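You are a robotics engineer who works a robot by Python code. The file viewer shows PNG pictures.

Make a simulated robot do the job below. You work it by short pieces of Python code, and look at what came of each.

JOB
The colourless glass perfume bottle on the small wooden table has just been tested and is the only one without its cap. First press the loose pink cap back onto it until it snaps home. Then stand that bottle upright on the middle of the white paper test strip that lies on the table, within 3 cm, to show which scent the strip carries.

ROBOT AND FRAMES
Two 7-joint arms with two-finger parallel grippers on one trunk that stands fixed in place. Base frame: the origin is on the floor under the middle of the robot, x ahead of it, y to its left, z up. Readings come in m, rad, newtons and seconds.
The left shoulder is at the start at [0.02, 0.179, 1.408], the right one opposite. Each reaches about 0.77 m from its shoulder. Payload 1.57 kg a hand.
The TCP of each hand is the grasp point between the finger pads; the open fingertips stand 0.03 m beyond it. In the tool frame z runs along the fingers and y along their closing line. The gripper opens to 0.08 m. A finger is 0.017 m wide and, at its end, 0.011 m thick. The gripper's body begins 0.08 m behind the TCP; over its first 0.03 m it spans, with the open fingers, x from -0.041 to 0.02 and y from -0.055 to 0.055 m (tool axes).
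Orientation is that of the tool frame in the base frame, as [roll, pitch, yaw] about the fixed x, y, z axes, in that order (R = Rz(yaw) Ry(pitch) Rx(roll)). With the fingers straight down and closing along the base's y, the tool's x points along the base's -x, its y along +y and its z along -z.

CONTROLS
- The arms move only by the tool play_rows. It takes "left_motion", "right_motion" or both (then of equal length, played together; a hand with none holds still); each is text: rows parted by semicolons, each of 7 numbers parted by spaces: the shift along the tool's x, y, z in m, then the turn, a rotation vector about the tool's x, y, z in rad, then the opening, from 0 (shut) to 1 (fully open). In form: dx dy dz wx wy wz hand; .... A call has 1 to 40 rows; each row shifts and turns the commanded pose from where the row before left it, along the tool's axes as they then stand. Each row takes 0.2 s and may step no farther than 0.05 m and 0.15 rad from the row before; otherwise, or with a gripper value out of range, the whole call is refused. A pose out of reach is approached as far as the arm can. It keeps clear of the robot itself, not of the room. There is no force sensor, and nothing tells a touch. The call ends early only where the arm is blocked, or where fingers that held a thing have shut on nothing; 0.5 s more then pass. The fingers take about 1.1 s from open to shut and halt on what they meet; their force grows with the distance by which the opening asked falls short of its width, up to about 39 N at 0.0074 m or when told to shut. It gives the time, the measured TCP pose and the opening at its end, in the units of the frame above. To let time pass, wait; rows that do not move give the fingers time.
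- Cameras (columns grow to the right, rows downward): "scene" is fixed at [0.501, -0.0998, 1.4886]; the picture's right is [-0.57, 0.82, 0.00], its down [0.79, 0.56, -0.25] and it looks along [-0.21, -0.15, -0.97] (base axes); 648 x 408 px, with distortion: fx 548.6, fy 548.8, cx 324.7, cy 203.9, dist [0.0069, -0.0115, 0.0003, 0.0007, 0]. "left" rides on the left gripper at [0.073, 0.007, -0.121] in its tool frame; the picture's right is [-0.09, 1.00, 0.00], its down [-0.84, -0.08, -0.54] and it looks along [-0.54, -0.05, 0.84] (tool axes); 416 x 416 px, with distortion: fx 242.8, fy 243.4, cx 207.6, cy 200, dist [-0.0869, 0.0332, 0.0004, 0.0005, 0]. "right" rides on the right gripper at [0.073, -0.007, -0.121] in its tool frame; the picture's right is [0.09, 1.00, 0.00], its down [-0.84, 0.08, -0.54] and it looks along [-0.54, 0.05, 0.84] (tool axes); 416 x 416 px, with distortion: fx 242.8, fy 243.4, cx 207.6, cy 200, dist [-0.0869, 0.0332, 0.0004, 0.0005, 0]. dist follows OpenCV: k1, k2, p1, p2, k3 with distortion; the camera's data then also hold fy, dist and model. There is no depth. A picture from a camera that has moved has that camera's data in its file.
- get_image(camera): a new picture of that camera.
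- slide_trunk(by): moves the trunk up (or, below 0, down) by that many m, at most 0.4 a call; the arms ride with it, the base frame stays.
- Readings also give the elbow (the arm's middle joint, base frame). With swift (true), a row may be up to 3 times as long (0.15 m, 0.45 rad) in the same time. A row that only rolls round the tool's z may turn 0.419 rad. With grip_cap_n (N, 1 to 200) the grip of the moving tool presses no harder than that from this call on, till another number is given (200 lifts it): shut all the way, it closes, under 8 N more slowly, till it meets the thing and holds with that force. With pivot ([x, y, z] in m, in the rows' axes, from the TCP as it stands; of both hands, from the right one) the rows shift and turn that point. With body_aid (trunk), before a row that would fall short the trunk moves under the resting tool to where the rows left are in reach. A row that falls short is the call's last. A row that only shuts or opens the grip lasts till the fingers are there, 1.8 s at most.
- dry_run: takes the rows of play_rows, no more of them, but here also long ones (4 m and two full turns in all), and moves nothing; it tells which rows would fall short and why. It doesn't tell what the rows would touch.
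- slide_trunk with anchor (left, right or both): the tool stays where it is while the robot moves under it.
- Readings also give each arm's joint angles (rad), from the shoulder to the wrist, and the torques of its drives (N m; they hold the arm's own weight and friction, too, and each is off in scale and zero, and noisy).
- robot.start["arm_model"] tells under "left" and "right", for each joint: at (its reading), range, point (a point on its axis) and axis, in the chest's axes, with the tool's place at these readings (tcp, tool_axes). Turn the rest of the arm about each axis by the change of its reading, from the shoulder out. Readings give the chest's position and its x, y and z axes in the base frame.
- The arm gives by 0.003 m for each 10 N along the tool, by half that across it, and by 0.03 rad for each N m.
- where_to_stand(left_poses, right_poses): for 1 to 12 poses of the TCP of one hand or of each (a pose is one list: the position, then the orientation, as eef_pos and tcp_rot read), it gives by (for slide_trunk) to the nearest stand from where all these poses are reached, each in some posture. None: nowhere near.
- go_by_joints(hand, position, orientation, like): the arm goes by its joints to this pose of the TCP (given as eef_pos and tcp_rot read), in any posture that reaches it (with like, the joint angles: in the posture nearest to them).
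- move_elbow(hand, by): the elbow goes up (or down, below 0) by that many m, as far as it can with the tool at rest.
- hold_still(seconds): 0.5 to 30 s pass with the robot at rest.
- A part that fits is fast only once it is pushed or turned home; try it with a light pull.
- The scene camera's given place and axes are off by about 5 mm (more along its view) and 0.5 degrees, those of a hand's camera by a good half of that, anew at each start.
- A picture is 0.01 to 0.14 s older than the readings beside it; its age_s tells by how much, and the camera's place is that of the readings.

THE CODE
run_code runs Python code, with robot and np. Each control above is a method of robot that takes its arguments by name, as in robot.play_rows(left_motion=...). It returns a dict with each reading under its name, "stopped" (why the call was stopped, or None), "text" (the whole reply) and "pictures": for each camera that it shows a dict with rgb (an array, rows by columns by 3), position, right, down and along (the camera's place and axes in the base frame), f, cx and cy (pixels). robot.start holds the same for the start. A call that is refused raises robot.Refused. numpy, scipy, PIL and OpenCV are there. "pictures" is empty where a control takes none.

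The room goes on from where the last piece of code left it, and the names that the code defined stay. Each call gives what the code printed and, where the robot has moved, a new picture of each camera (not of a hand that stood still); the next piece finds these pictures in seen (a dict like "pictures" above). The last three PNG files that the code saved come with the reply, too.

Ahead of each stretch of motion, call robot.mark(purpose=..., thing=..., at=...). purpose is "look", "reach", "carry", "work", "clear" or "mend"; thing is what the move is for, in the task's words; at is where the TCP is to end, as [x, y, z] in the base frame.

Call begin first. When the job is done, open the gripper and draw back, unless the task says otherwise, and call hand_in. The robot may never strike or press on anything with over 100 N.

Request:
begin()

```text
The code runs in /workdir/runs/start0.
time_s: 0.0
left_eef_pos: [0.3387, 0.0137, 0.9661]
left_tcp_rot: [3.141, -0.001, -3.141]
left_opening: 0.08
left_joint angles: [0.518, 0.251, -0.997, 1.616, 0.567, -1.698, 0.979]
left_joint torques: [7.01, -1.59, 2.43, 4.95, 0.04, 0.02, -0.06]
left_elbow: [0.1756, 0.2287, 1.1639]
right_eef_pos: [0.2708, -0.2948, 0.8461]
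right_tcp_rot: [3.141, 0.0, 3.14]
right_opening: 0.0798
right_joint angles: [-0.056, 0.67, -0.415, 1.504, 0.62, -1.213, 0.297]
right_joint torques: [5.53, 5.88, 2.81, 3.5, 0.03, 0.04, 0.02]
right_elbow: [0.0321, -0.3515, 1.1715]
trunk travel left (down, up): [-0.461, 0.109]
chest position: [0.0006, 0.0008, 1.4076]
chest axes: [[1.0, -0.0004, 0.0], [0.0004, 1.0, 0.0], [0.0, 0.0, 1.0]]
at 0 s; pictures: scene, right, left
```

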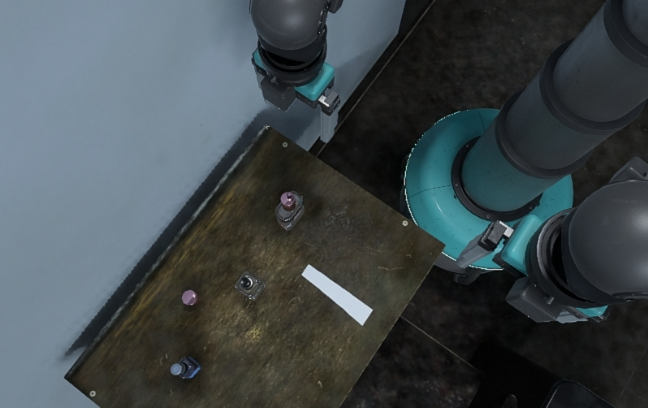

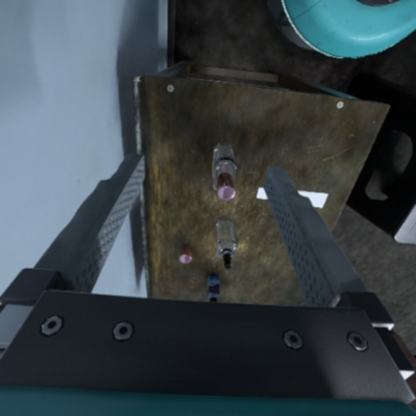

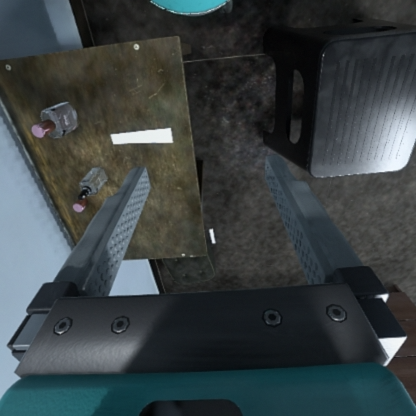

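```python
import cv2, json
from PIL import Image
st=robot.start
print(st.keys())
for k,p in st['pictures'].items():
    print(k,{a:(b if a!='rgb' else b.shape) for a,b in p.items()})
print(st['arm_model'])
def crop(p,x0,y0,x1,y1,s,name):
    im=p['rgb'][y0:y1,x0:x1]
    im=cv2.resize(im,None,fx=s,fy=s,interpolation=cv2.INTER_CUBIC)
    Image.fromarray(im).save(name)
P0=st['pictures']
crop(P0['scene'],150,170,400,400,4,'a.png')
crop(P0['right'],160,125,340,305,6,'b.png')
crop(P0['left'],10,80,190,230,6,'c.png')
```

```text
dict_keys(['stopped', 'text', 'time_s', 'left_eef_pos', 'left_tcp_rot', 'left_opening', 'left_joint angles', 'left_joint torques', 'left_elbow', 'right_eef_pos', 'right_tcp_rot', 'right_opening', 'right_joint angles', 'right_joint torques', 'right_elbow', 'trunk travel left (down, up)', 'chest position', 'chest axes', 'pictures', 'arm_model'])
scene {'position': array([ 0.501 , -0.0998,  1.4886]), 'right': array([-0.5741,  0.8188,  0.    ]), 'down': array([ 0.7918,  0.5552, -0.2548]), 'along': array([-0.2086, -0.1463, -0.967 ]), 'f': 548.6, 'cx': 324.7, 'cy': 203.9, 'fy': 548.8, 'dist': array([ 0.0069, -0.0115,  0.0003,  0.0007,  0.    ]), 'model': 'radial', 'age_s': 0.054, 'rgb': (408, 648, 3)}
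right {'position': array([ 0.1962, -0.3032,  0.9646]), 'right': array([-9.190e-02,  9.957e-01, -1.000e-04]), 'down': array([0.8377, 0.0775, 0.5407]), 'along': array([ 0.5384,  0.0496, -0.8412]), 'f': 242.8, 'cx': 207.6, 'cy': 200.0, 'fy': 243.4, 'dist': array([-0.0869,  0.0332,  0.0004,  0.0005,  0.    ]), 'model': 'radial', 'age_s': 0.052, 'rgb': (416, 416, 3)}
left {'position': array([0.2654, 0.0198, 1.087 ]), 'right': array([ 9.310e-02,  9.956e-01, -7.000e-04]), 'down': array([ 0.8375, -0.0779,  0.5408]), 'along': array([ 0.5385, -0.0509, -0.8412]), 'f': 242.8, 'cx': 207.6, 'cy': 200.0, 'fy': 243.4, 'dist': array([-0.0869,  0.0332,  0.0004,  0.0005,  0.    ]), 'model': 'radial', 'age_s': 0.024, 'rgb': (416, 416, 3)}
{'left': {'at': [0.51766, 0.2508, -0.99588, 1.6153, 0.56688, -1.69751, 0.97913], 'range': [[-1.15192, 2.96706], [-0.40143, 2.56563], [-2.56563, 2.56563], [0.03491, 2.51327], [-2.86234, 2.86234], [-2.00713, 2.00713], [-3.00197, 3.00197]], 'point': [[0.02, 0.1132, 0.0], [0.02, 0.1792, 0.0], [0.0619, 0.2009, -0.0735], [0.1759, 0.2285, -0.2426], [0.2378, 0.1636, -0.2555], [0.339, 0.0132, -0.2326], [0.339, 0.0132, -0.2876]], 'axis': [[0.0, -1.0, 0.0], [0.869, 0.0, 0.4949], [-0.4794, -0.2481, 0.8418], [-0.6625, -0.5268, -0.5326], [-0.5536, 0.8232, -0.1256], [-0.8298, -0.558, 0.0002], [0.0006, -0.0006, 1.0]], 'slides': [False, False, False, False, False, False, False], 'tcp': [0.3389, 0.0133, -0.4426], 'tool_axes': [[-1.0, -0.0003, 0.0006], [-0.0003, 1.0, 0.0006], [-0.0006, 0.0006, -1.0]]}, 'right': {'at': [-0.05515, 0.66968, -0.41521, 1.50517, 0.62029, -1.21231, 0.2974], 'range': [[-1.15192, 2.96706], [-0.40143, 2.56563], [-2.56563, 2.56563], [0.03491, 2.51327], [-2.86234, 2.86234], [-2.00713, 2.00713], [-3.00197, 3.00197]], 'point': [[0.02, -0.1132, 0.0], [0.02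, -0.1792, 0.0], [0.0162, -0.2334, -0.0684], [0.0329, -0.351, -0.2365], [0.107, -0.3455, -0.2882], [0.2706, -0.2953, -0.3524], [0.2706, -0.2953, -0.4074]], 'axis': [[0.0, -1.0, 0.0], [-0.9985, 0.0, 0.0551], [-0.0432, -0.6207, -0.7828], [0.434, -0.7174, 0.5449], [0.8951, 0.2749, -0.351], [0.2938, -0.9559, 0.0007], [0.0, -0.0007, -1.0]], 'slides': [False, False, False, False, False, False, False], 'tcp': [0.2706, -0.2954, -0.5624], 'tool_axes': [[-1.0, -0.0007, 0.0], [-0.0007, 1.0, -0.0007], [0.0, -0.0007, -1.0]]}}
at 0 s; pictures: a.png, b.png, c.png
```

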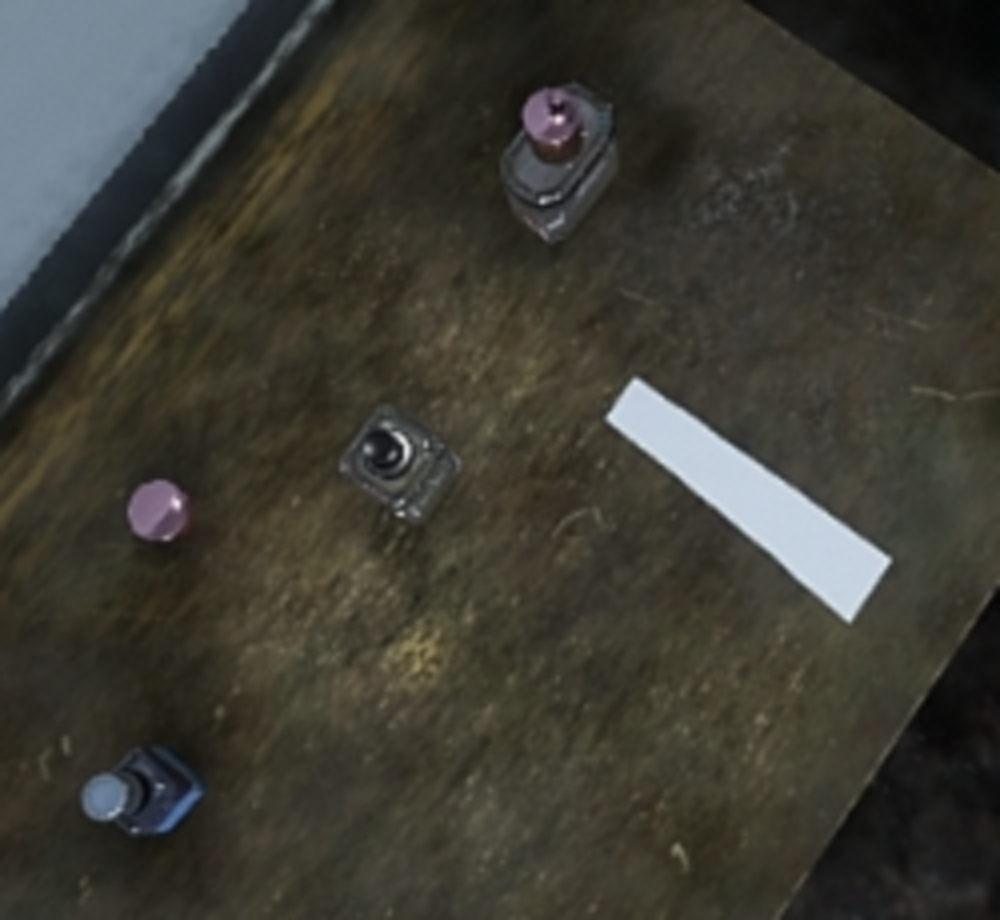

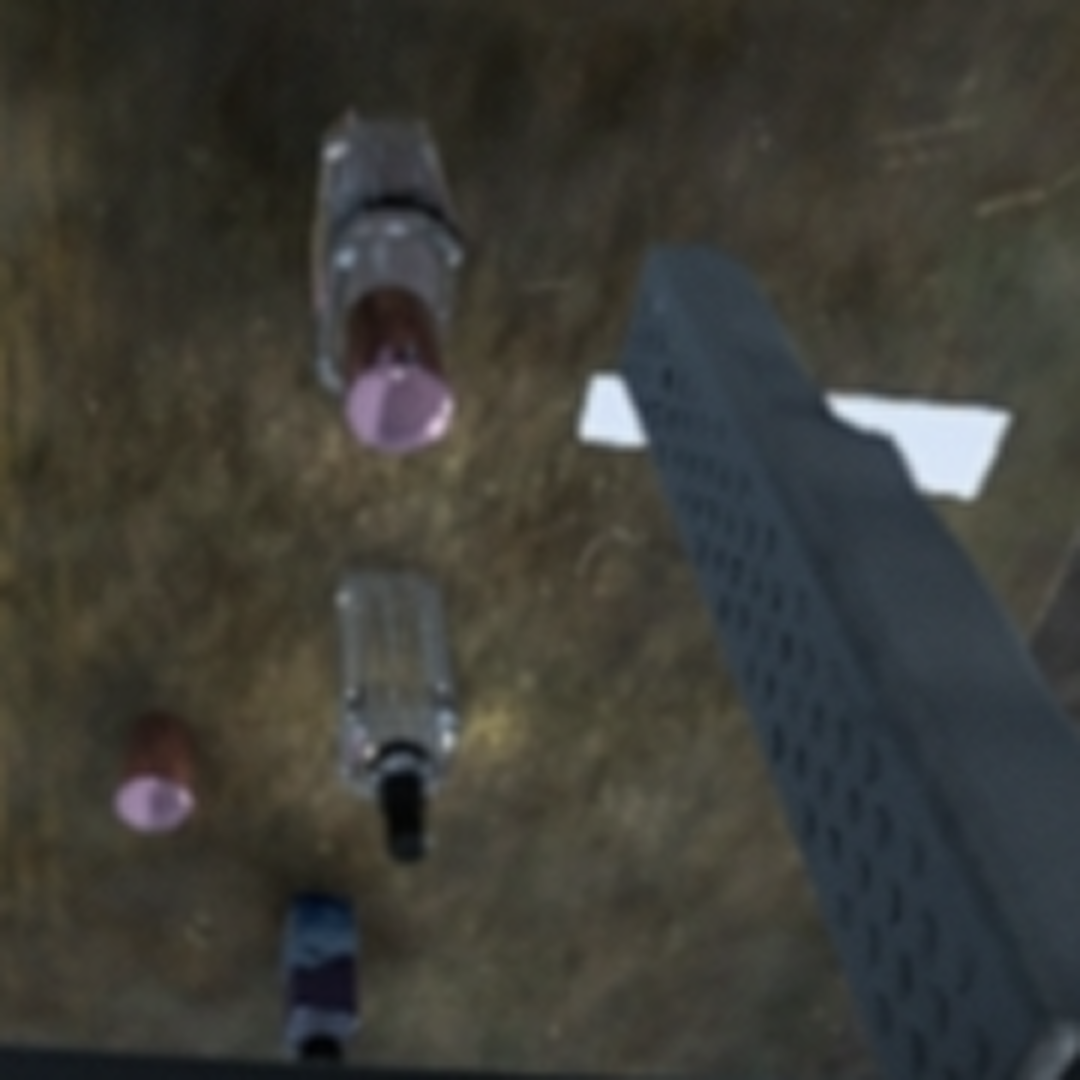

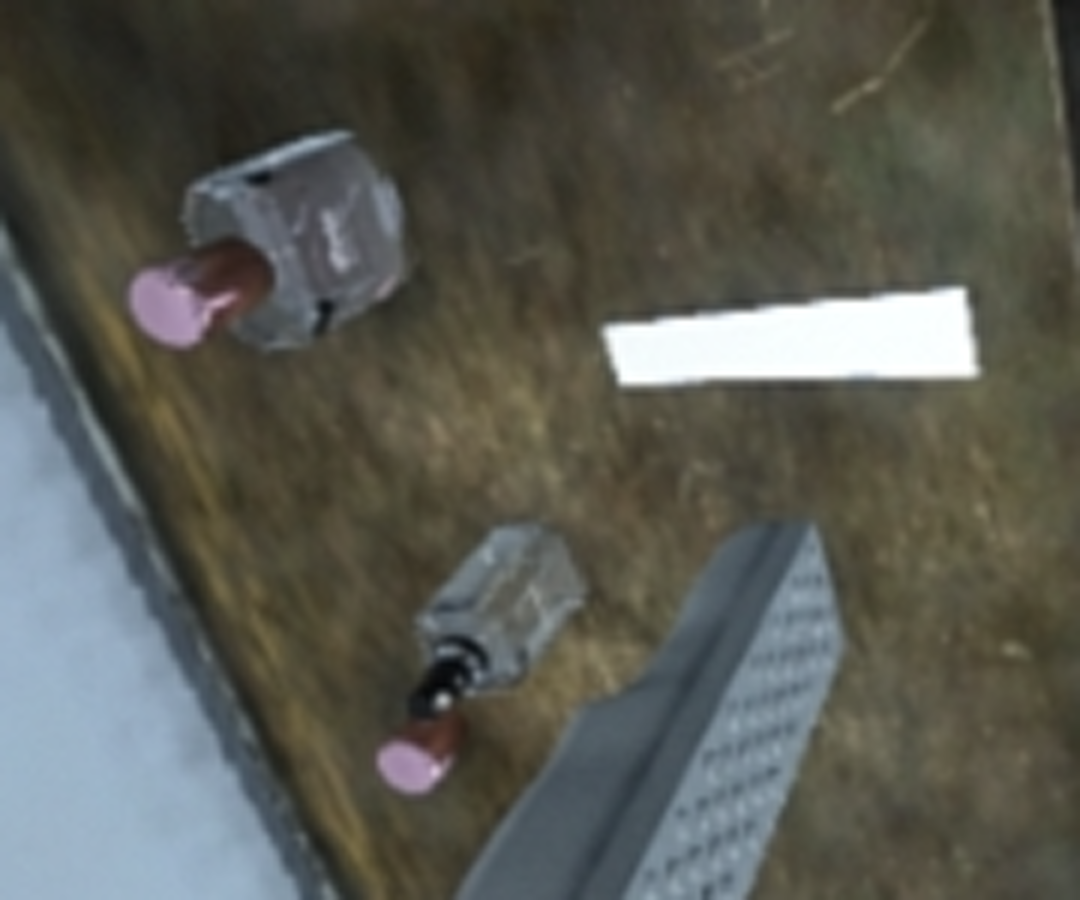

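```python
from scipy.spatial.transform import Rotation as Rot
def K(p): return np.array([[p['f'],0,p['cx']],[0,p['fy'],p['cy']],[0,0,1.]])
def Rc(p):
    R=np.stack([p['right'],p['down'],p['along']],1); U,_,V=np.linalg.svd(R); return U@V
def ray(p,uv):
    n=cv2.undistortPointsIter(np.array([[uv]],float),K(p),np.array(p['dist']),None,None,(3,50,1e-9))[0,0]
    d=Rc(p)@np.array([n[0],n[1],1]); return np.array(p['position']),d/np.linalg.norm(d)
def proj(p,X):
    X=np.atleast_2d(np.array(X,float)); Y=(X-p['position'])@Rc(p)
    return cv2.projectPoints(Y,np.zeros(3),np.zeros(3),K(p),np.array(p['dist']))[0][:,0]
def tri(obs):
    A=np.zeros((3,3));b=np.zeros(3)
    for p,uv in obs:
        o,d=ray(p,uv);M=np.eye(3)-np.outer(d,d);A+=M;b+=M@o
    X=np.linalg.solve(A,b)
    return X,[np.round(proj(p,X)[0]-uv,1) for p,uv in obs]
def onz(p,uv,z):
    o,d=ray(p,uv); return o+d*(z-o[2])/d[2]
def un(x0,y0,s): return lambda X,Y:np.array([x0+(X+.5)/s-.5,y0+(Y+.5)/s-.5])
S,R_,L_=P0['scene'],P0['right'],P0['left']
a,b,c=un(150,170,4),un(160,125,6),un(10,80,6)
np.set_printoptions(precision=4,suppress=True)
pts={'captop':[(S,a(157,510)),(R_,b(154,803)),(L_,c(410,766))],
'pinkb':[(S,a(551,116)),(R_,b(399,407)),(L_,c(168,307))],
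'nozzle':[(S,a(379,449)),(R_,b(405,848)),(L_,c(428,706))],
's1':[(S,a(636,377)),(R_,b(590,374)),(L_,c(603,326))],
's2':[(S,a(606,417)),(R_,b(578,439)),(L_,c(620,385))],
's3':[(S,a(892,561)),(R_,b(1012,411)),(L_,c(965,286))],
's4':[(S,a(851,623)),(R_,b(974,498)),(L_,c(979,377))],
'scr1':[(S,(285,144.5)),(R_,(170,88.5)),(L_,(8.5,67.5))],
'scr2':[(S,(405,223.5)),(R_,(340,105)),(L_,(136,46.5))],
'corner':[(S,(445,244)),(R_,(390,105)),(L_,(179,37))],
}
for k,o in pts.items(): print(k,*tri(o))
```

```text
captop [ 0.5573 -0.3171  0.6217] [array([ 1.5, -0.6]), array([-1.2, -0.2]), array([0.7, 0.8])]
pinkb [ 0.3526 -0.2682  0.7019] [array([ 1.9, -1.8]), array([-2.3,  1. ]), array([2.1, 1.1])]
nozzle [ 0.4888 -0.247   0.6968] [array([ 1.4, -1.2]), array([-1.3, -0.2]), array([1.1, 1.2])]
s1 [ 0.402  -0.1976  0.5898] [array([ 2. , -1.5]), array([-1.9,  0.7]), array([1.2, 0.8])]
s2 [ 0.4231 -0.1974  0.5921] [array([ 2.1, -1.2]), array([-1.9,  0.5]), array([1. , 0.8])]
s3 [ 0.4018 -0.0683  0.592 ] [array([ 3.5, -1.9]), array([-3.1,  0.9]), array([0.9, 1.3])]
s4 [ 0.433  -0.0688  0.5932] [array([ 2.8, -1.4]), array([-2.4,  0.7]), array([0.7, 0.8])]
scr1 [ 0.2548 -0.3551  0.587 ] [array([ 1.1, -1.7]), array([-1.5,  1.9]), array([1.8, 0.2])]
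scr2 [ 0.2518 -0.1043  0.5939] [array([ 3.1, -2.8]), array([-3.4,  2.3]), array([1.3, 1.4])]
corner [ 0.2438 -0.0288  0.5948] [array([ 4.2, -1.7]), array([-4.5,  3. ]), array([-0.3,  0.4])]
at 0 s; pictures: none, as the robot has not moved
```

```python
for uv in [(168,5),(168,60),(174,5),(174,60)]: print('R floor',uv,onz(R_,uv,0),onz(R_,uv,0.08))
for uv in [(398,35),(310,150),(320,156),(437,0)]: print('S floor',uv,onz(S,uv,0),onz(S,uv,0.08))
for uv in [(268,126),(65,377),(445,244),(340,407)]: print('S table',uv,onz(S,uv,0.592))
def Rtool(yaw,tilt):
    # fingers lean outward (toward heading yaw) by tilt; closing line level
    return (Rot.from_euler('z',yaw)*Rot.from_euler('y',-tilt)*Rot.from_matrix(np.diag([-1.,1,-1])))
def pose(p,R): return list(map(float,p))+list(map(float,R.as_euler('xyz')))
print(Rtool(0,0.3).as_matrix())
for tilt in [0,10,15,20,25,30]:
  for yaw in [0,-15]:
    R=Rtool(np.radians(yaw),np.radians(tilt))
    r=robot.where_to_stand(right_poses=[pose([0.553,-0.317,0.625],R),pose([0.553,-0.317,0.75],R),pose([0.485,-0.247,0.70],R),pose([0.415,-0.133,0.65],R)])
    print(tilt,yaw,r['text'])
Image.fromarray(cv2.resize(S['rgb'],None,fx=2,fy=2,interpolation=cv2.INTER_CUBIC)).save('a.png')
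Image.fromarray(cv2.resize(R_['rgb'],None,fx=2.5,fy=2.5,interpolation=cv2.INTER_CUBIC)).save('b.png')
Image.fromarray(cv2.resize(L_['rgb'],None,fx=2.5,fy=2.5,interpolation=cv2.INTER_CUBIC)).save('c.png')
```

```text
R floor (168, 5) [ 0.0844 -0.4419  0.    ] [ 0.0937 -0.4304  0.08  ]
R floor (168, 60) [ 0.2441 -0.4391  0.    ] [ 0.2401 -0.4279  0.08  ]
R floor (174, 5) [ 0.0828 -0.4226  0.    ] [ 0.0922 -0.4127  0.08  ]
R floor (174, 60) [ 0.2423 -0.418   0.    ] [ 0.2385 -0.4085  0.08  ]
S floor (398, 35) [-0.3848 -0.4479  0.    ] [-0.3372 -0.4292  0.08  ]
S floor (310, 150) [ 0.0728 -0.4518  0.    ] [ 0.0958 -0.4329  0.08  ]
S floor (320, 156) [ 0.0712 -0.4177  0.    ] [ 0.0943 -0.4006  0.08  ]
S floor (437, 0) [-0.5567 -0.4155  0.    ] [-0.4999 -0.3986  0.08  ]
S table (268, 126) [ 0.249  -0.3981  0.592 ]
S table (65, 377) [ 0.7687 -0.4071  0.592 ]
S table (445, 244) [ 0.2494 -0.0328  0.592 ]
S table (340, 407) [ 0.5586 -0.0308  0.592 ]
[[-0.9553  0.      0.2955]
 [ 0.      1.      0.    ]
 [-0.2955  0.     -0.9553]]
0 0 by: None
0 -15 by: None
10 0 by: None
10 -15 by: None
15 0 by: -0.4
15 -15 by: -0.4
20 0 by: -0.4
20 -15 by: -0.4
25 0 by: -0.4
25 -15 by: -0.4
30 0 by: -0.4
30 -15 by: -0.4
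at 0 s; pictures: scene, a.png, b.png, c.png
```

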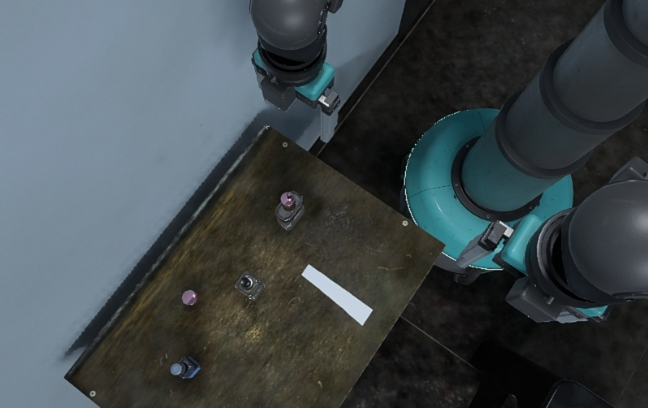

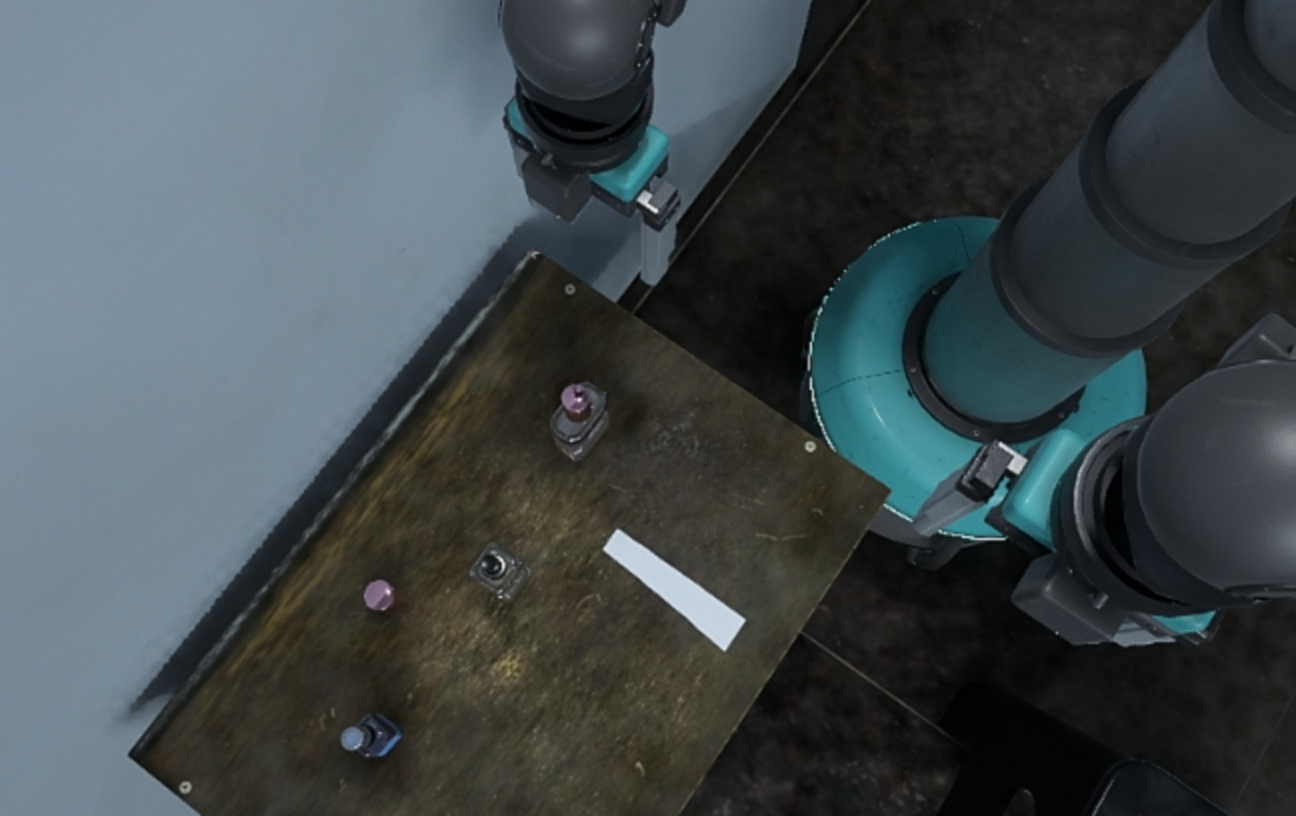

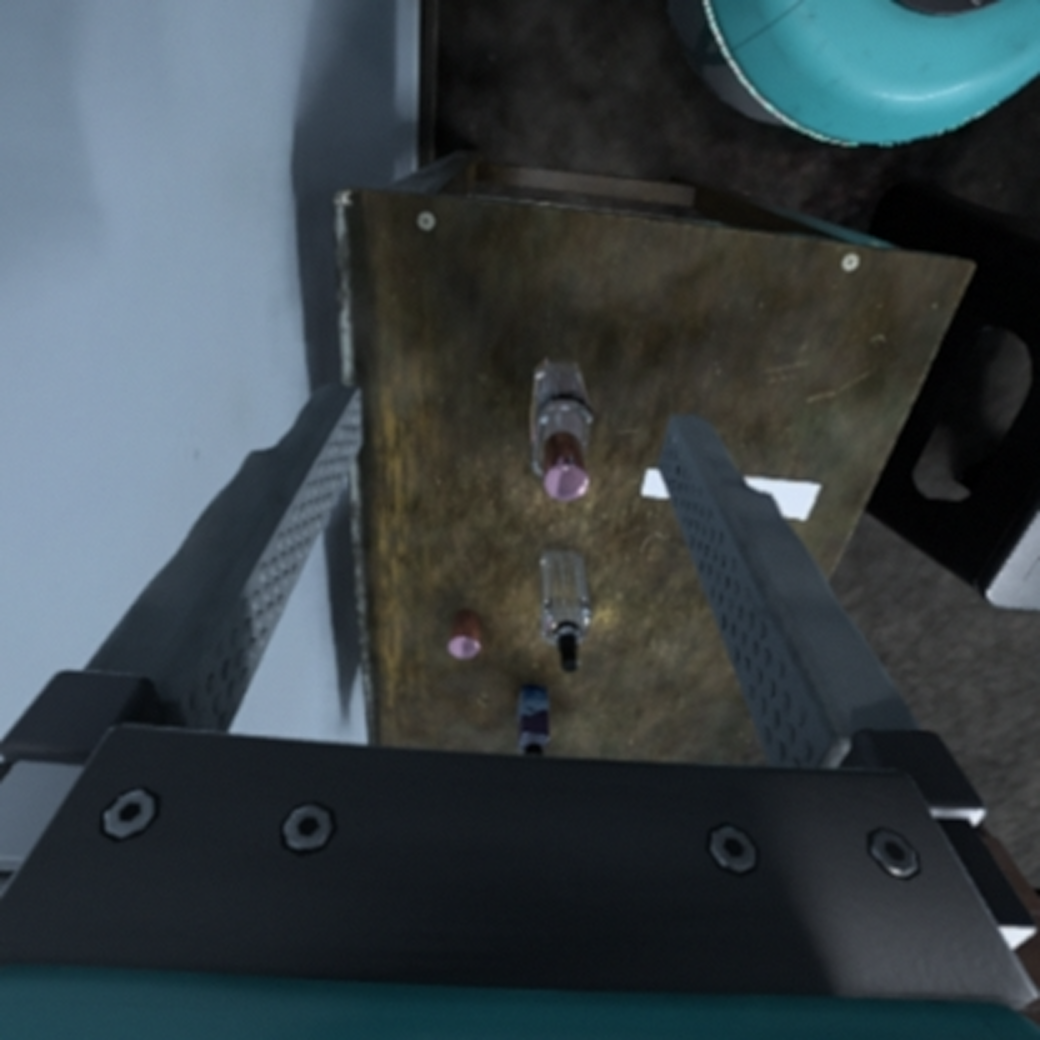

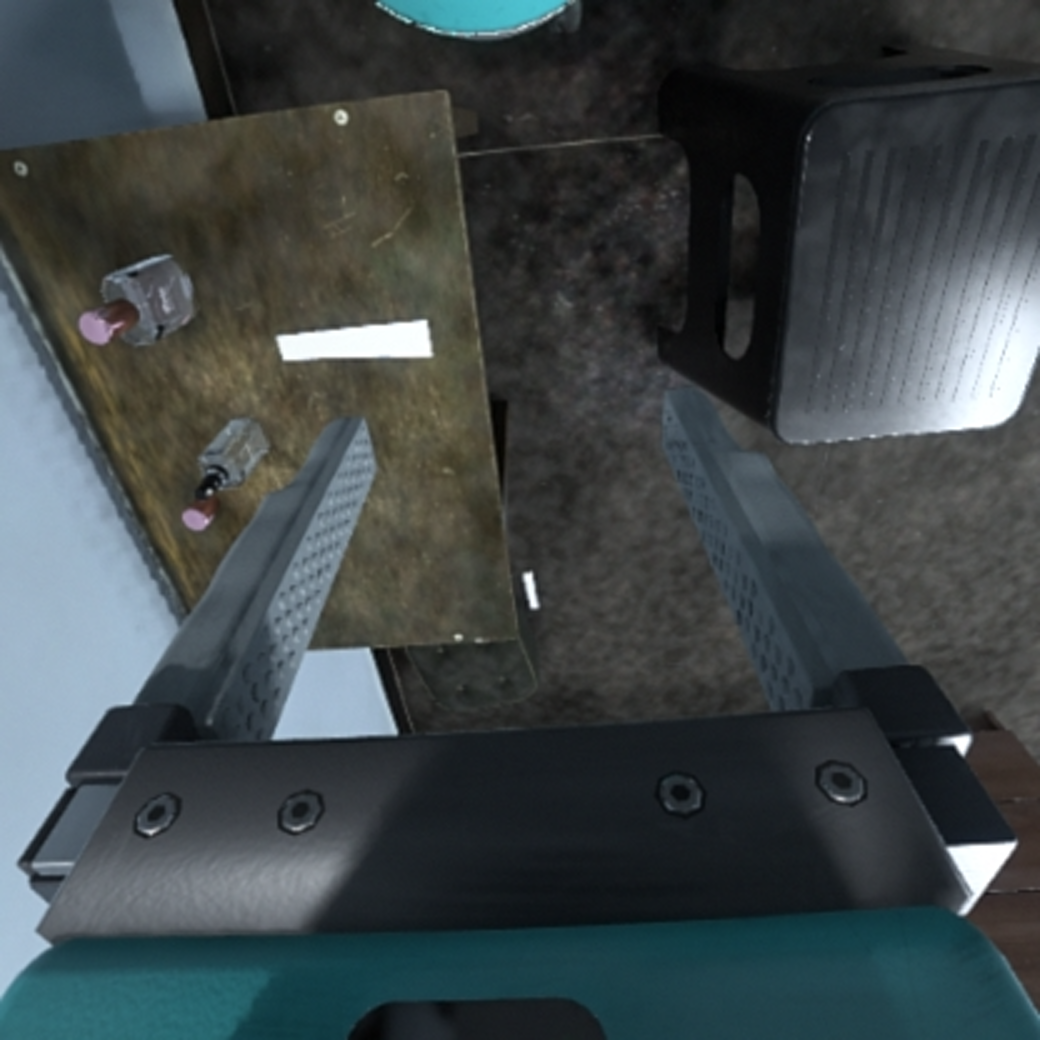

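```python
AM=st['arm_model']
def fk(side,q,chest):
    m=AM[side]; T=np.eye(4); P=[];A=[]
    for i in range(7):
        ax=np.array(m['axis'][i]);pt=np.array(m['point'][i])
        P.append(T[:3,:3]@pt+T[:3,3]+chest);A.append(T[:3,:3]@ax)
        R=Rot.from_rotvec(ax/np.linalg.norm(ax)*(q[i]-m['at'][i])).as_matrix()
        D=np.eye(4);D[:3,:3]=R;D[:3,3]=pt-R@pt;T=T@D
    return T[:3,:3]@np.array(m['tcp'])+T[:3,3]+chest, Rot.from_matrix(T[:3,:3]@np.array(m['tool_axes']).T),np.array(P),np.array(A)
def ik(side,q,chest,p,R,it=30):
    q=np.array(q,float);rg=np.array(AM[side]['range'])
    for _ in range(it):
        t,Rq,P,A=fk(side,q,chest)
        e=np.r_[p-t,(R*Rq.inv()).as_rotvec()]
        if np.linalg.norm(e)<1e-5:break
        J=np.r_[np.cross(A,t-P).T,A.T]
        q=np.clip(q+J.T@np.linalg.solve(J@J.T+1e-5*np.eye(6),e),rg[:,0],rg[:,1])
    return q,np.linalg.norm(e)
def sim(side,q,way):
    for (p0,R0,c0),(p1,R1,c1) in zip(way[:-1],way[1:]):
        ym=9
        for s in np.linspace(0,1,21)[1:]:
            p=np.array(p0)*(1-s)+np.array(p1)*s;R=R0*Rot.from_rotvec((R0.inv()*R1).as_rotvec()*s);c=np.array([0,0,c0*(1-s)+c1*s])
            q,e=ik(side,q,c,p,R);el=fk(side,q,c)[2][3];ym=min(ym,el[1])
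        print(p1,c1,'q',np.round(q,2),'elbow',el,'min y',round(ym,3),'err',round(e,4))
    return q
d=np.radians
qR=st['right_joint angles'];qL=st['left_joint angles']
R0=Rtool(0,0);Rg=Rtool(d(-10),d(20))
print('A');sim('right',qR,[(st['right_eef_pos'],R0,1.4076),([0.48,-0.30,0.88],Rg,1.4076),([0.48,-0.30,0.88],Rg,1.0076),([0.53,-0.31,0.72],Rg,1.0076),([0.55,-0.317,0.625],Rg,1.0076),([0.485,-0.247,0.75],Rg,1.0076),([0.415,-0.133,0.70],Rg,1.0076)])
print('B');sim('right',qR,[(st['right_eef_pos'],R0,1.4076),(st['right_eef_pos'],R0,1.2076),(st['right_eef_pos'],R0,1.0076)])
print('L');sim('left',qL,[(st['left_eef_pos'],R0,1.4076),(st['left_eef_pos'],R0,1.2076),(st['left_eef_pos'],R0,1.0076)])
def row(p0,R0,p1,R1,g):
    return ' '.join('%.5f'%v for v in np.r_[R0.inv().apply(np.array(p1)-np.array(p0)),(R0.inv()*R1).as_rotvec(),g])
r=robot.dry_run(right_motion=row(st['right_eef_pos'],R0,[0.48,-0.30,0.88],Rg,1));print(r)
```

```text
A
[0.48, -0.3, 0.88] 1.4076 q [ 0.43  0.43 -0.42  0.97  0.46 -0.96  0.29] elbow [ 0.1569 -0.2901  1.174 ] min y -0.349 err 0.0
[0.48, -0.3, 0.88] 1.0076 q [ 0.99  0.77 -0.42  1.71  0.9  -2.01  0.58] elbow [ 0.2158 -0.3731  0.9092] min y -0.373 err 0.0011
[0.53, -0.31, 0.72] 1.0076 q [ 0.77  0.68 -0.52  1.41  0.72 -1.55  0.44] elbow [ 0.2016 -0.3521  0.8568] min y -0.373 err 0.0
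[0.55, -0.317, 0.625] 1.0076 q [ 0.75  0.57 -0.57  1.07  0.66 -1.26  0.33] elbow [ 0.21   -0.3226  0.8375] min y -0.351 err 0.0
[0.485, -0.247, 0.75] 1.0076 q [ 0.71  0.68 -0.51  1.75  0.71 -1.76  0.67] elbow [ 0.1927 -0.3507  0.8451] min y -0.351 err 0.0
[0.415, -0.133, 0.7] 1.0076 q [ 0.56  0.52 -0.7   2.01  0.5  -1.85  0.98] elbow [ 0.1768 -0.307   0.7962] min y -0.349 err 0.0
B
[0.2708, -0.2948, 0.8461] 1.2076 q [-0.1   0.97 -0.14  2.16  0.93 -1.7   0.55] elbow [ 0.0304 -0.4169  1.0374] min y -0.417 err 0.0
[0.2708, -0.2948, 0.8461] 1.0076 q [ 0.49  1.27 -0.15  2.3   1.61 -2.01  0.84] elbow [ 0.0868 -0.4563  0.9416] min y -0.456 err 0.0
L
[0.3387, 0.0137, 0.9661] 1.2076 q [ 1.03  0.34 -1.07  1.96  1.17 -2.01  1.39] elbow [0.2687 0.2534 1.0727] min y 0.228 err 0.0
[0.3387, 0.0137, 0.9661] 1.0076 q [ 1.7   0.34 -1.13  1.78  1.81 -2.01  1.52] elbow [0.2989 0.2528 1.0565] min y 0.253 err 0.0
{'stopped': None, 'text': 'every row is in reach', 'every row is in reach': '', 'pictures': {}}
at 0 s; pictures: scene
```

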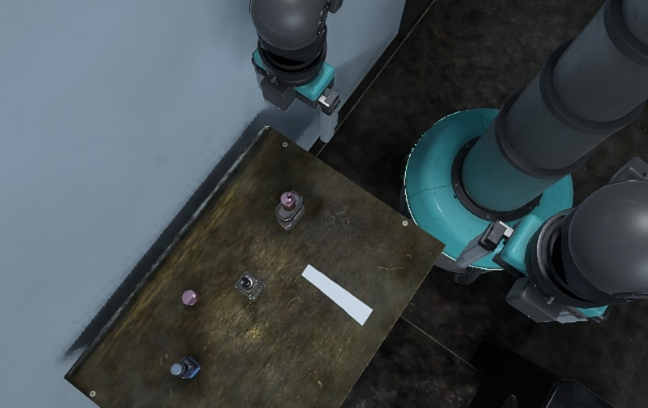

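```python
Rg=Rtool(0,d(20))
for pA in ([0.50,-0.29,0.88],[0.52,-0.29,0.90]):
    print('A');sim('right',qR,[(st['right_eef_pos'],R0,1.4076),(pA,Rg,1.4076),(pA,Rg,1.1576),(np.array(pA)-[0,0,.15],Rg,1.0076),([0.545,-0.317,0.69],Rg,1.0076),([0.545,-0.317,0.63],Rg,1.0076),([0.48,-0.247,0.76],Rg,1.0076),([0.405,-0.133,0.72],Rg,1.0076)])
    print(robot.dry_run(right_motion=row(st['right_eef_pos'],R0,pA,Rg,1))['text'])
RL=Rtool(d(-65),d(28));pL=[0.37,0.06,1.10]
sim('left',qL,[(st['left_eef_pos'],R0,1.4076),(pL,RL,1.4076)])
print(robot.dry_run(left_motion=row(st['left_eef_pos'],R0,pL,RL,1))['text'])
def camat(side,p,R):
    q=dict(P0[side]);R00=Rot.from_euler('xyz',st[side+'_tcp_rot']);D=R*R00.inv()
    q['position']=np.array(p)+D.apply(P0[side]['position']-np.array(st[side+'_eef_pos']))
    for k in('right','down','along'):q[k]=D.apply(P0[side][k])
    return q
X=[[0.555,-0.317,0.622],[0.487,-0.247,0.697],[0.487,-0.247,0.74],[0.487,-0.247,0.592],[0.415,-0.133,0.592]]
print(proj(camat('left',np.array(pL)-[0,0,.4],RL),X))
for p in ([0.52,-0.29,0.90],[0.52,-0.29,0.75],[0.545,-0.317,0.69],[0.545,-0.317,0.63]): print(p,proj(camat('right',p,Rg),X).round().tolist())
print('stool',tri([(S,(556,383)),(L_,(324,43))]))
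```

```text
A
[0.5, -0.29, 0.88] 1.4076 q [ 0.53  0.4  -0.46  0.82  0.57 -0.9   0.03] elbow [ 0.1806 -0.2814  1.1854] min y -0.349 err 0.0
[0.5, -0.29, 0.88] 1.1576 q [ 0.64  0.66 -0.34  1.6   0.71 -1.67  0.29] elbow [ 0.1819 -0.3495  0.9833] min y -0.35 err 0.0
[ 0.5  -0.29  0.73] 1.0076 q [ 0.64  0.66 -0.34  1.6   0.71 -1.67  0.29] elbow [ 0.1819 -0.3495  0.8333] min y -0.35 err 0.0
[0.545, -0.317, 0.69] 1.0076 q [ 0.74  0.59 -0.39  1.24  0.67 -1.47  0.12] elbow [ 0.2071 -0.3314  0.842 ] min y -0.349 err 0.0
[0.545, -0.317, 0.63] 1.0076 q [ 0.69  0.54 -0.41  1.1   0.64 -1.31  0.08] elbow [ 0.2029 -0.3192  0.8271] min y -0.331 err 0.0
[0.48, -0.247, 0.76] 1.0076 q [ 0.65  0.62 -0.36  1.78  0.7  -1.82  0.42] elbow [ 0.1884 -0.3398  0.8303] min y -0.34 err 0.0
[0.405, -0.133, 0.72] 1.0076 q [ 0.48  0.47 -0.54  2.1   0.5  -1.92  0.73] elbow [ 0.1656 -0.2967  0.7826] min y -0.338 err 0.0
every row is in reach
A
[0.52, -0.29, 0.9] 1.4076 q [ 0.61  0.39 -0.46  0.77  0.58 -0.93  0.02] elbow [ 0.1971 -0.2778  1.1966] min y -0.349 err 0.0
[0.52, -0.29, 0.9] 1.1576 q [ 0.74  0.62 -0.36  1.51  0.7  -1.69  0.26] elbow [ 0.2028 -0.3409  0.9962] min y -0.341 err 0.0
[ 0.52 -0.29  0.75] 1.0076 q [ 0.74  0.62 -0.36  1.51  0.7  -1.69  0.26] elbow [ 0.2028 -0.3409  0.8462] min y -0.341 err 0.0
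[0.545, -0.317, 0.69] 1.0076 q [ 0.74  0.59 -0.39  1.24  0.67 -1.47  0.12] elbow [ 0.2072 -0.3311  0.8418] min y -0.341 err 0.0
[0.545, -0.317, 0.63] 1.0076 q [ 0.69  0.54 -0.41  1.1   0.64 -1.31  0.07] elbow [ 0.2029 -0.3189  0.8269] min y -0.331 err 0.0
[0.48, -0.247, 0.76] 1.0076 q [ 0.65  0.62 -0.36  1.78  0.69 -1.82  0.42] elbow [ 0.1885 -0.3393  0.8299] min y -0.34 err 0.0
[0.405, -0.133, 0.72] 1.0076 q [ 0.48  0.46 -0.54  2.1   0.5  -1.92  0.73] elbow [ 0.1654 -0.2962  0.7822] min y -0.338 err 0.0
every row is in reach
[0.37, 0.06, 1.1] 1.4076 q [ 0.65  0.76 -0.9   2.08  1.04 -1.32 -0.11] elbow [0.1706 0.3636 1.2376] min y 0.237 err 0.0
every row is in reach
[[225.6744 258.393 ]
 [210.0691 286.6736]
 [211.2671 312.4571]
 [207.5406 231.8719]
 [188.8276 199.7079]]
[0.52, -0.29, 0.9] [[194.0, 57.0], [260.0, 26.0], [265.0, 41.0], [251.0, -0.0], [371.0, -73.0]]
[0.52, -0.29, 0.75] [[184.0, 118.0], [286.0, 104.0], [301.0, 150.0], [265.0, 42.0], [463.0, -63.0]]
[0.545, -0.317, 0.69] [[211.0, 138.0], [396.0, 139.0], [462.0, 232.0], [325.0, 40.0], [891.0, -289.0]]
[0.545, -0.317, 0.63] [[209.0, 198.0], [509.0, 293.0], [1828.0, 1475.0], [357.0, 83.0], [2584.0, -943.0]]
stool (array([0.28  , 0.3393, 0.2962]), [array([4.4, 1.5]), array([-3.2,  1.1])])
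at 0 s; pictures: scene
```

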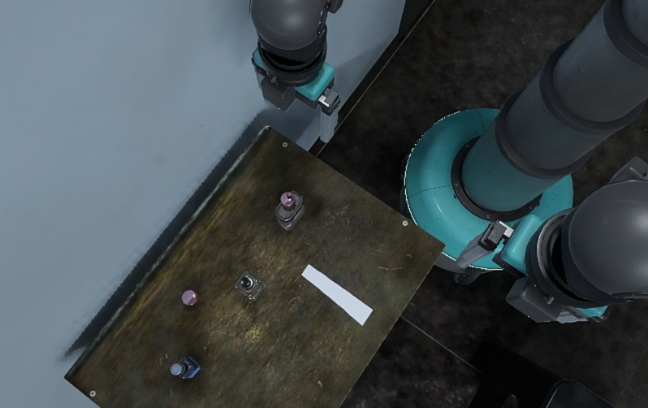

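```python
cmd={'right':[np.array(st['right_eef_pos']),R0,1.0],'left':[np.array(st['left_eef_pos']),R0,1.0]}
def ease(n):
    t=np.linspace(0,1,n+1)[1:]; return t*t*(3-2*t)
def rows_to(side,p1,R1,g1,n,via=None,prof=None):
    p0,Ra,g0=cmd[side];p1=np.array(p1,float);rv=(Ra.inv()*R1).as_rotvec();out=[];pp,Rp=p0,Ra
    C=[p0]+[np.array(v,float) for v in (via or [])]+[p1]
    for s in (ease(n) if prof is None else prof):
        B=list(C)
        while len(B)>1:B=[x*(1-s)+y*s for x,y in zip(B[:-1],B[1:])]
        p=B[0];R=Ra*Rot.from_rotvec(rv*s)
        out.append(row(pp,Rp,p,R,g1));pp,Rp=p,R
    return '; '.join(out)
LOG=[]
def show(r):
    LOG.append(r)
    print('t',r['time_s'],'stopped',r['stopped'])
    for k in ('right_eef_pos','right_tcp_rot','right_opening','right_elbow','right_joint angles','right_joint torques','left_eef_pos','chest position'):print(' ',k,r.get(k))
def go(p1,R1,g1,n,via=None,prof=None):
    r=robot.play_rows(right_motion=rows_to('right',p1,R1,g1,n,via,prof));cmd['right']=[np.array(p1,float),R1,g1];show(r);return r
RL=Rtool(d(-70),d(32));pL=np.array([0.42,0.03,0.91]);pA=np.array([0.52,-0.295,0.90])
sim('left',qL,[(st['left_eef_pos'],R0,1.4076),(pL,RL,1.4076),(pL,RL,1.1576)])
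print(proj(camat('left',pL-[0,0,.15],RL),X))
rr=rows_to('right',pA,Rg,0.65,14);rl=rows_to('left',pL,RL,1,14)
t=robot.dry_run(right_motion=rr,left_motion=rl)['text'];print(t)
if 'every row is in reach' in t and 'short' not in t:
    robot.mark(purpose='reach',thing='loose pink cap',at=[0.548,-0.317,0.632])
    r=robot.play_rows(right_motion=rr,left_motion=rl);cmd['right']=[pA,Rg,0.65];cmd['left']=[pL,RL,1.0];show(r);print(r['text'])
```

```text
[0.42 0.03 0.91] 1.4076 q [ 0.61  0.47 -1.15  1.27  1.15 -0.78 -0.67] elbow [0.185  0.2879 1.1919] min y 0.234 err 0.0
[0.42 0.03 0.91] 1.1576 q [ 0.93  0.68 -0.99  1.9   1.26 -1.3  -0.2 ] elbow [0.2229 0.3443 1.0265] min y 0.294 err 0.0
[[222.1192 212.9738]
 [201.2277 235.2679]
 [202.207  259.8248]
 [199.1933 182.9312]
 [169.8024 140.8442]]
every row is in reach
t 3.1 stopped None
  right_eef_pos [0.5189, -0.2939, 0.8995]
  right_tcp_rot [3.141, 0.343, -3.139]
  right_opening 0.0521
  right_elbow [0.198, -0.2792, 1.1983]
  right_joint angles [0.614, 0.387, -0.445, 0.745, 0.588, -0.929, -0.012]
  right_joint torques [13.27, 3.48, 1.61, 3.96, -0.03, 0.26, 0.09]
  left_eef_pos [0.4198, 0.0293, 0.9103]
  chest position [0.0009, 0.001, 1.4076]
time_s: 3.1
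left_eef_pos: [0.4198, 0.0293, 0.9103]
left_tcp_rot: [-3.138, 0.557, 1.921]
left_opening: 0.08
left_joint angles: [0.6, 0.459, -1.127, 1.258, 1.141, -0.785, -0.686]
left_joint torques: [7.94, -0.32, 3.3, 3.83, 0.18, 0.59, -0.06]
left_elbow: [0.1844, 0.2856, 1.1903]
right_eef_pos: [0.5189, -0.2939, 0.8995]
right_tcp_rot: [3.141, 0.343, -3.139]
right_opening: 0.0521
right_joint angles: [0.614, 0.387, -0.445, 0.745, 0.588, -0.929, -0.012]
right_joint torques: [13.27, 3.48, 1.61, 3.96, -0.03, 0.26, 0.09]
right_elbow: [0.198, -0.2792, 1.1983]
left joints allow a turn about the tool's z of: [2.443, -4.189]
right joints allow a turn about the tool's z of: [3.665, -3.142]
trunk travel left (down, up): [-0.461, 0.109]
chest position: [0.0009, 0.001, 1.4076]
chest axes: [[1.0, 0.0, -0.0002], [0.0, 1.0, -0.0002], [0.0002, 0.0002, 1.0]]
at 3 s; pictures: scene, right, left
```

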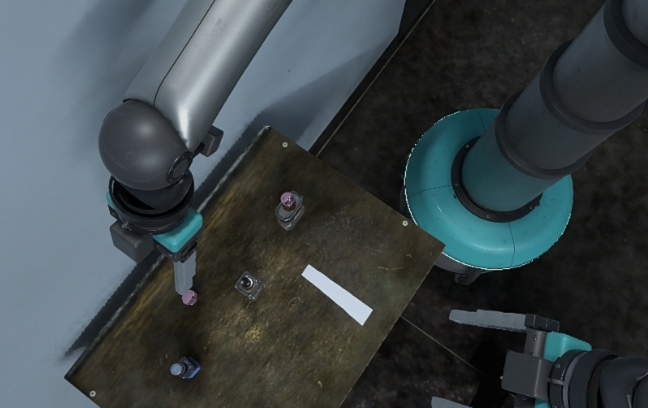

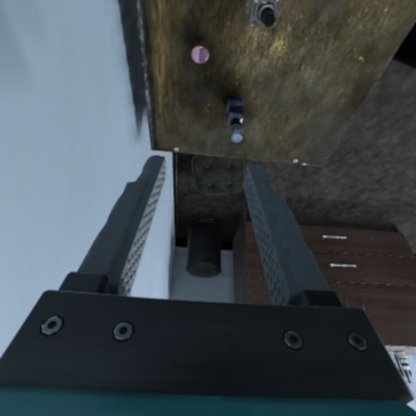

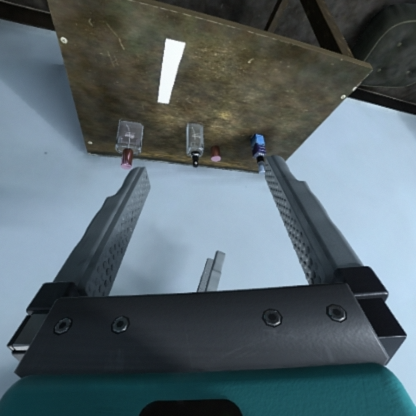

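```python
V=[(st,P0),(LOG[-1],dict(seen))]
robot.mark(purpose='reach',thing='loose pink cap',at=[0.548,-0.317,0.632])
r=robot.slide_trunk(by=-0.25,anchor='both');show(r)
if r['stopped'] is None and r['right_elbow'][1]>-0.37 and abs(r['right_eef_pos'][2]-0.9)<0.01:
    r=robot.slide_trunk(by=-0.15);show(r)
print(r['text'])
```

```text
t 8.0 stopped None
  right_eef_pos [0.519, -0.2944, 0.9]
  right_tcp_rot [-3.138, 0.349, -3.14]
  right_opening 0.0521
  right_elbow [0.2006, -0.3442, 0.996]
  right_joint angles [0.737, 0.634, -0.358, 1.504, 0.707, -1.684, 0.246]
  right_joint torques [12.82, 3.81, 3.53, 3.46, -0.06, 0.33, 0.04]
  left_eef_pos [0.4196, 0.0295, 0.9105]
  chest position [0.0004, -0.0009, 1.1586]
t 10.4 stopped None
  right_eef_pos [0.5198, -0.2943, 0.7513]
  right_tcp_rot [-3.138, 0.349, -3.14]
  right_opening 0.0521
  right_elbow [0.2011, -0.3426, 0.8493]
  right_joint angles [0.738, 0.634, -0.36, 1.506, 0.709, -1.686, 0.248]
  right_joint torques [12.73, 3.94, 3.45, 3.19, -0.1, 0.42, -0.01]
  left_eef_pos [0.4204, 0.0302, 0.761]
  chest position [-0.0007, 0.0005, 1.0071]
time_s: 10.4
left_eef_pos: [0.4204, 0.0302, 0.761]
left_tcp_rot: [-3.138, 0.558, 1.925]
left_opening: 0.08
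left_joint angles: [0.932, 0.677, -0.988, 1.902, 1.255, -1.3, -0.199]
left_joint torques: [7.75, 0.25, 4.31, 2.45, 0.05, 0.84, -0.07]
left_elbow: [0.2217, 0.3432, 0.8756]
right_eef_pos: [0.5198, -0.2943, 0.7513]
right_tcp_rot: [-3.138, 0.349, -3.14]
right_opening: 0.0521
right_joint angles: [0.738, 0.634, -0.36, 1.506, 0.709, -1.686, 0.248]
right_joint torques: [12.73, 3.94, 3.45, 3.19, -0.1, 0.42, -0.01]
right_elbow: [0.2011, -0.3426, 0.8493]
trunk travel left (down, up): [-0.061, 0.509]
chest position: [-0.0007, 0.0005, 1.0071]
chest axes: [[1.0, 0.0, 0.0], [0.0, 1.0, 0.0], [0.0, 0.0, 1.0]]
at 10 s; pictures: scene, right, left
```

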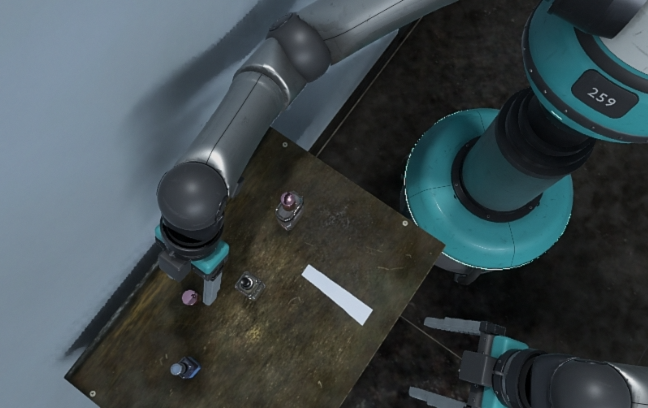

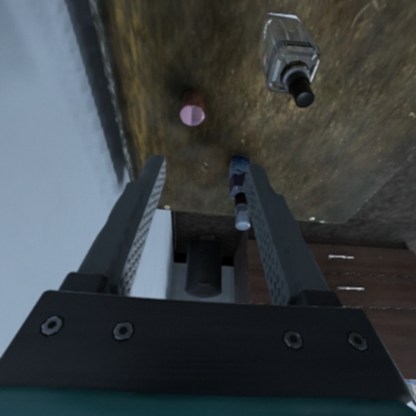

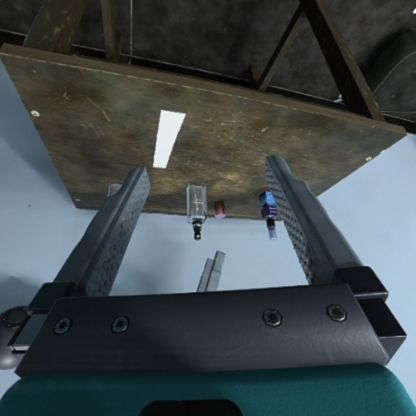

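```python
V.append((LOG[-1],dict(seen)))
def tile(items,name,size=480,cols=3,gam=0.7):
    ims=[]
    for p,(u,v),h in items:
        x0,y0=int(u-h),int(v-h);s=size/(2*h)
        M=np.array([[s,0,-x0*s+(s-1)/2],[0,s,-y0*s+(s-1)/2]])
        im=cv2.warpAffine(p['rgb'],M,(size,size),flags=cv2.INTER_CUBIC)
        ims.append((255*(im/255.)**gam).astype(np.uint8))
    while len(ims)%cols:ims.append(np.zeros_like(ims[0]))
    Image.fromarray(np.vstack([np.hstack(ims[i:i+cols]) for i in range(0,len(ims),cols)])).save(name)
tile([(V[2][1]['right'],(290,60),60)],'a.png',960,1)
tile([(V[2][1]['right'],(192,108),24),(V[1][1]['right'],(200,54),24),(V[1][1]['right'],(266,20),24),(V[2][1]['left'],(206,212),30),(V[1][1]['left'],(204,148),30),(V[2][1]['scene'],(250,286),24)],'b.png')
```

```text
at 10 s; pictures: a.png, b.png
```

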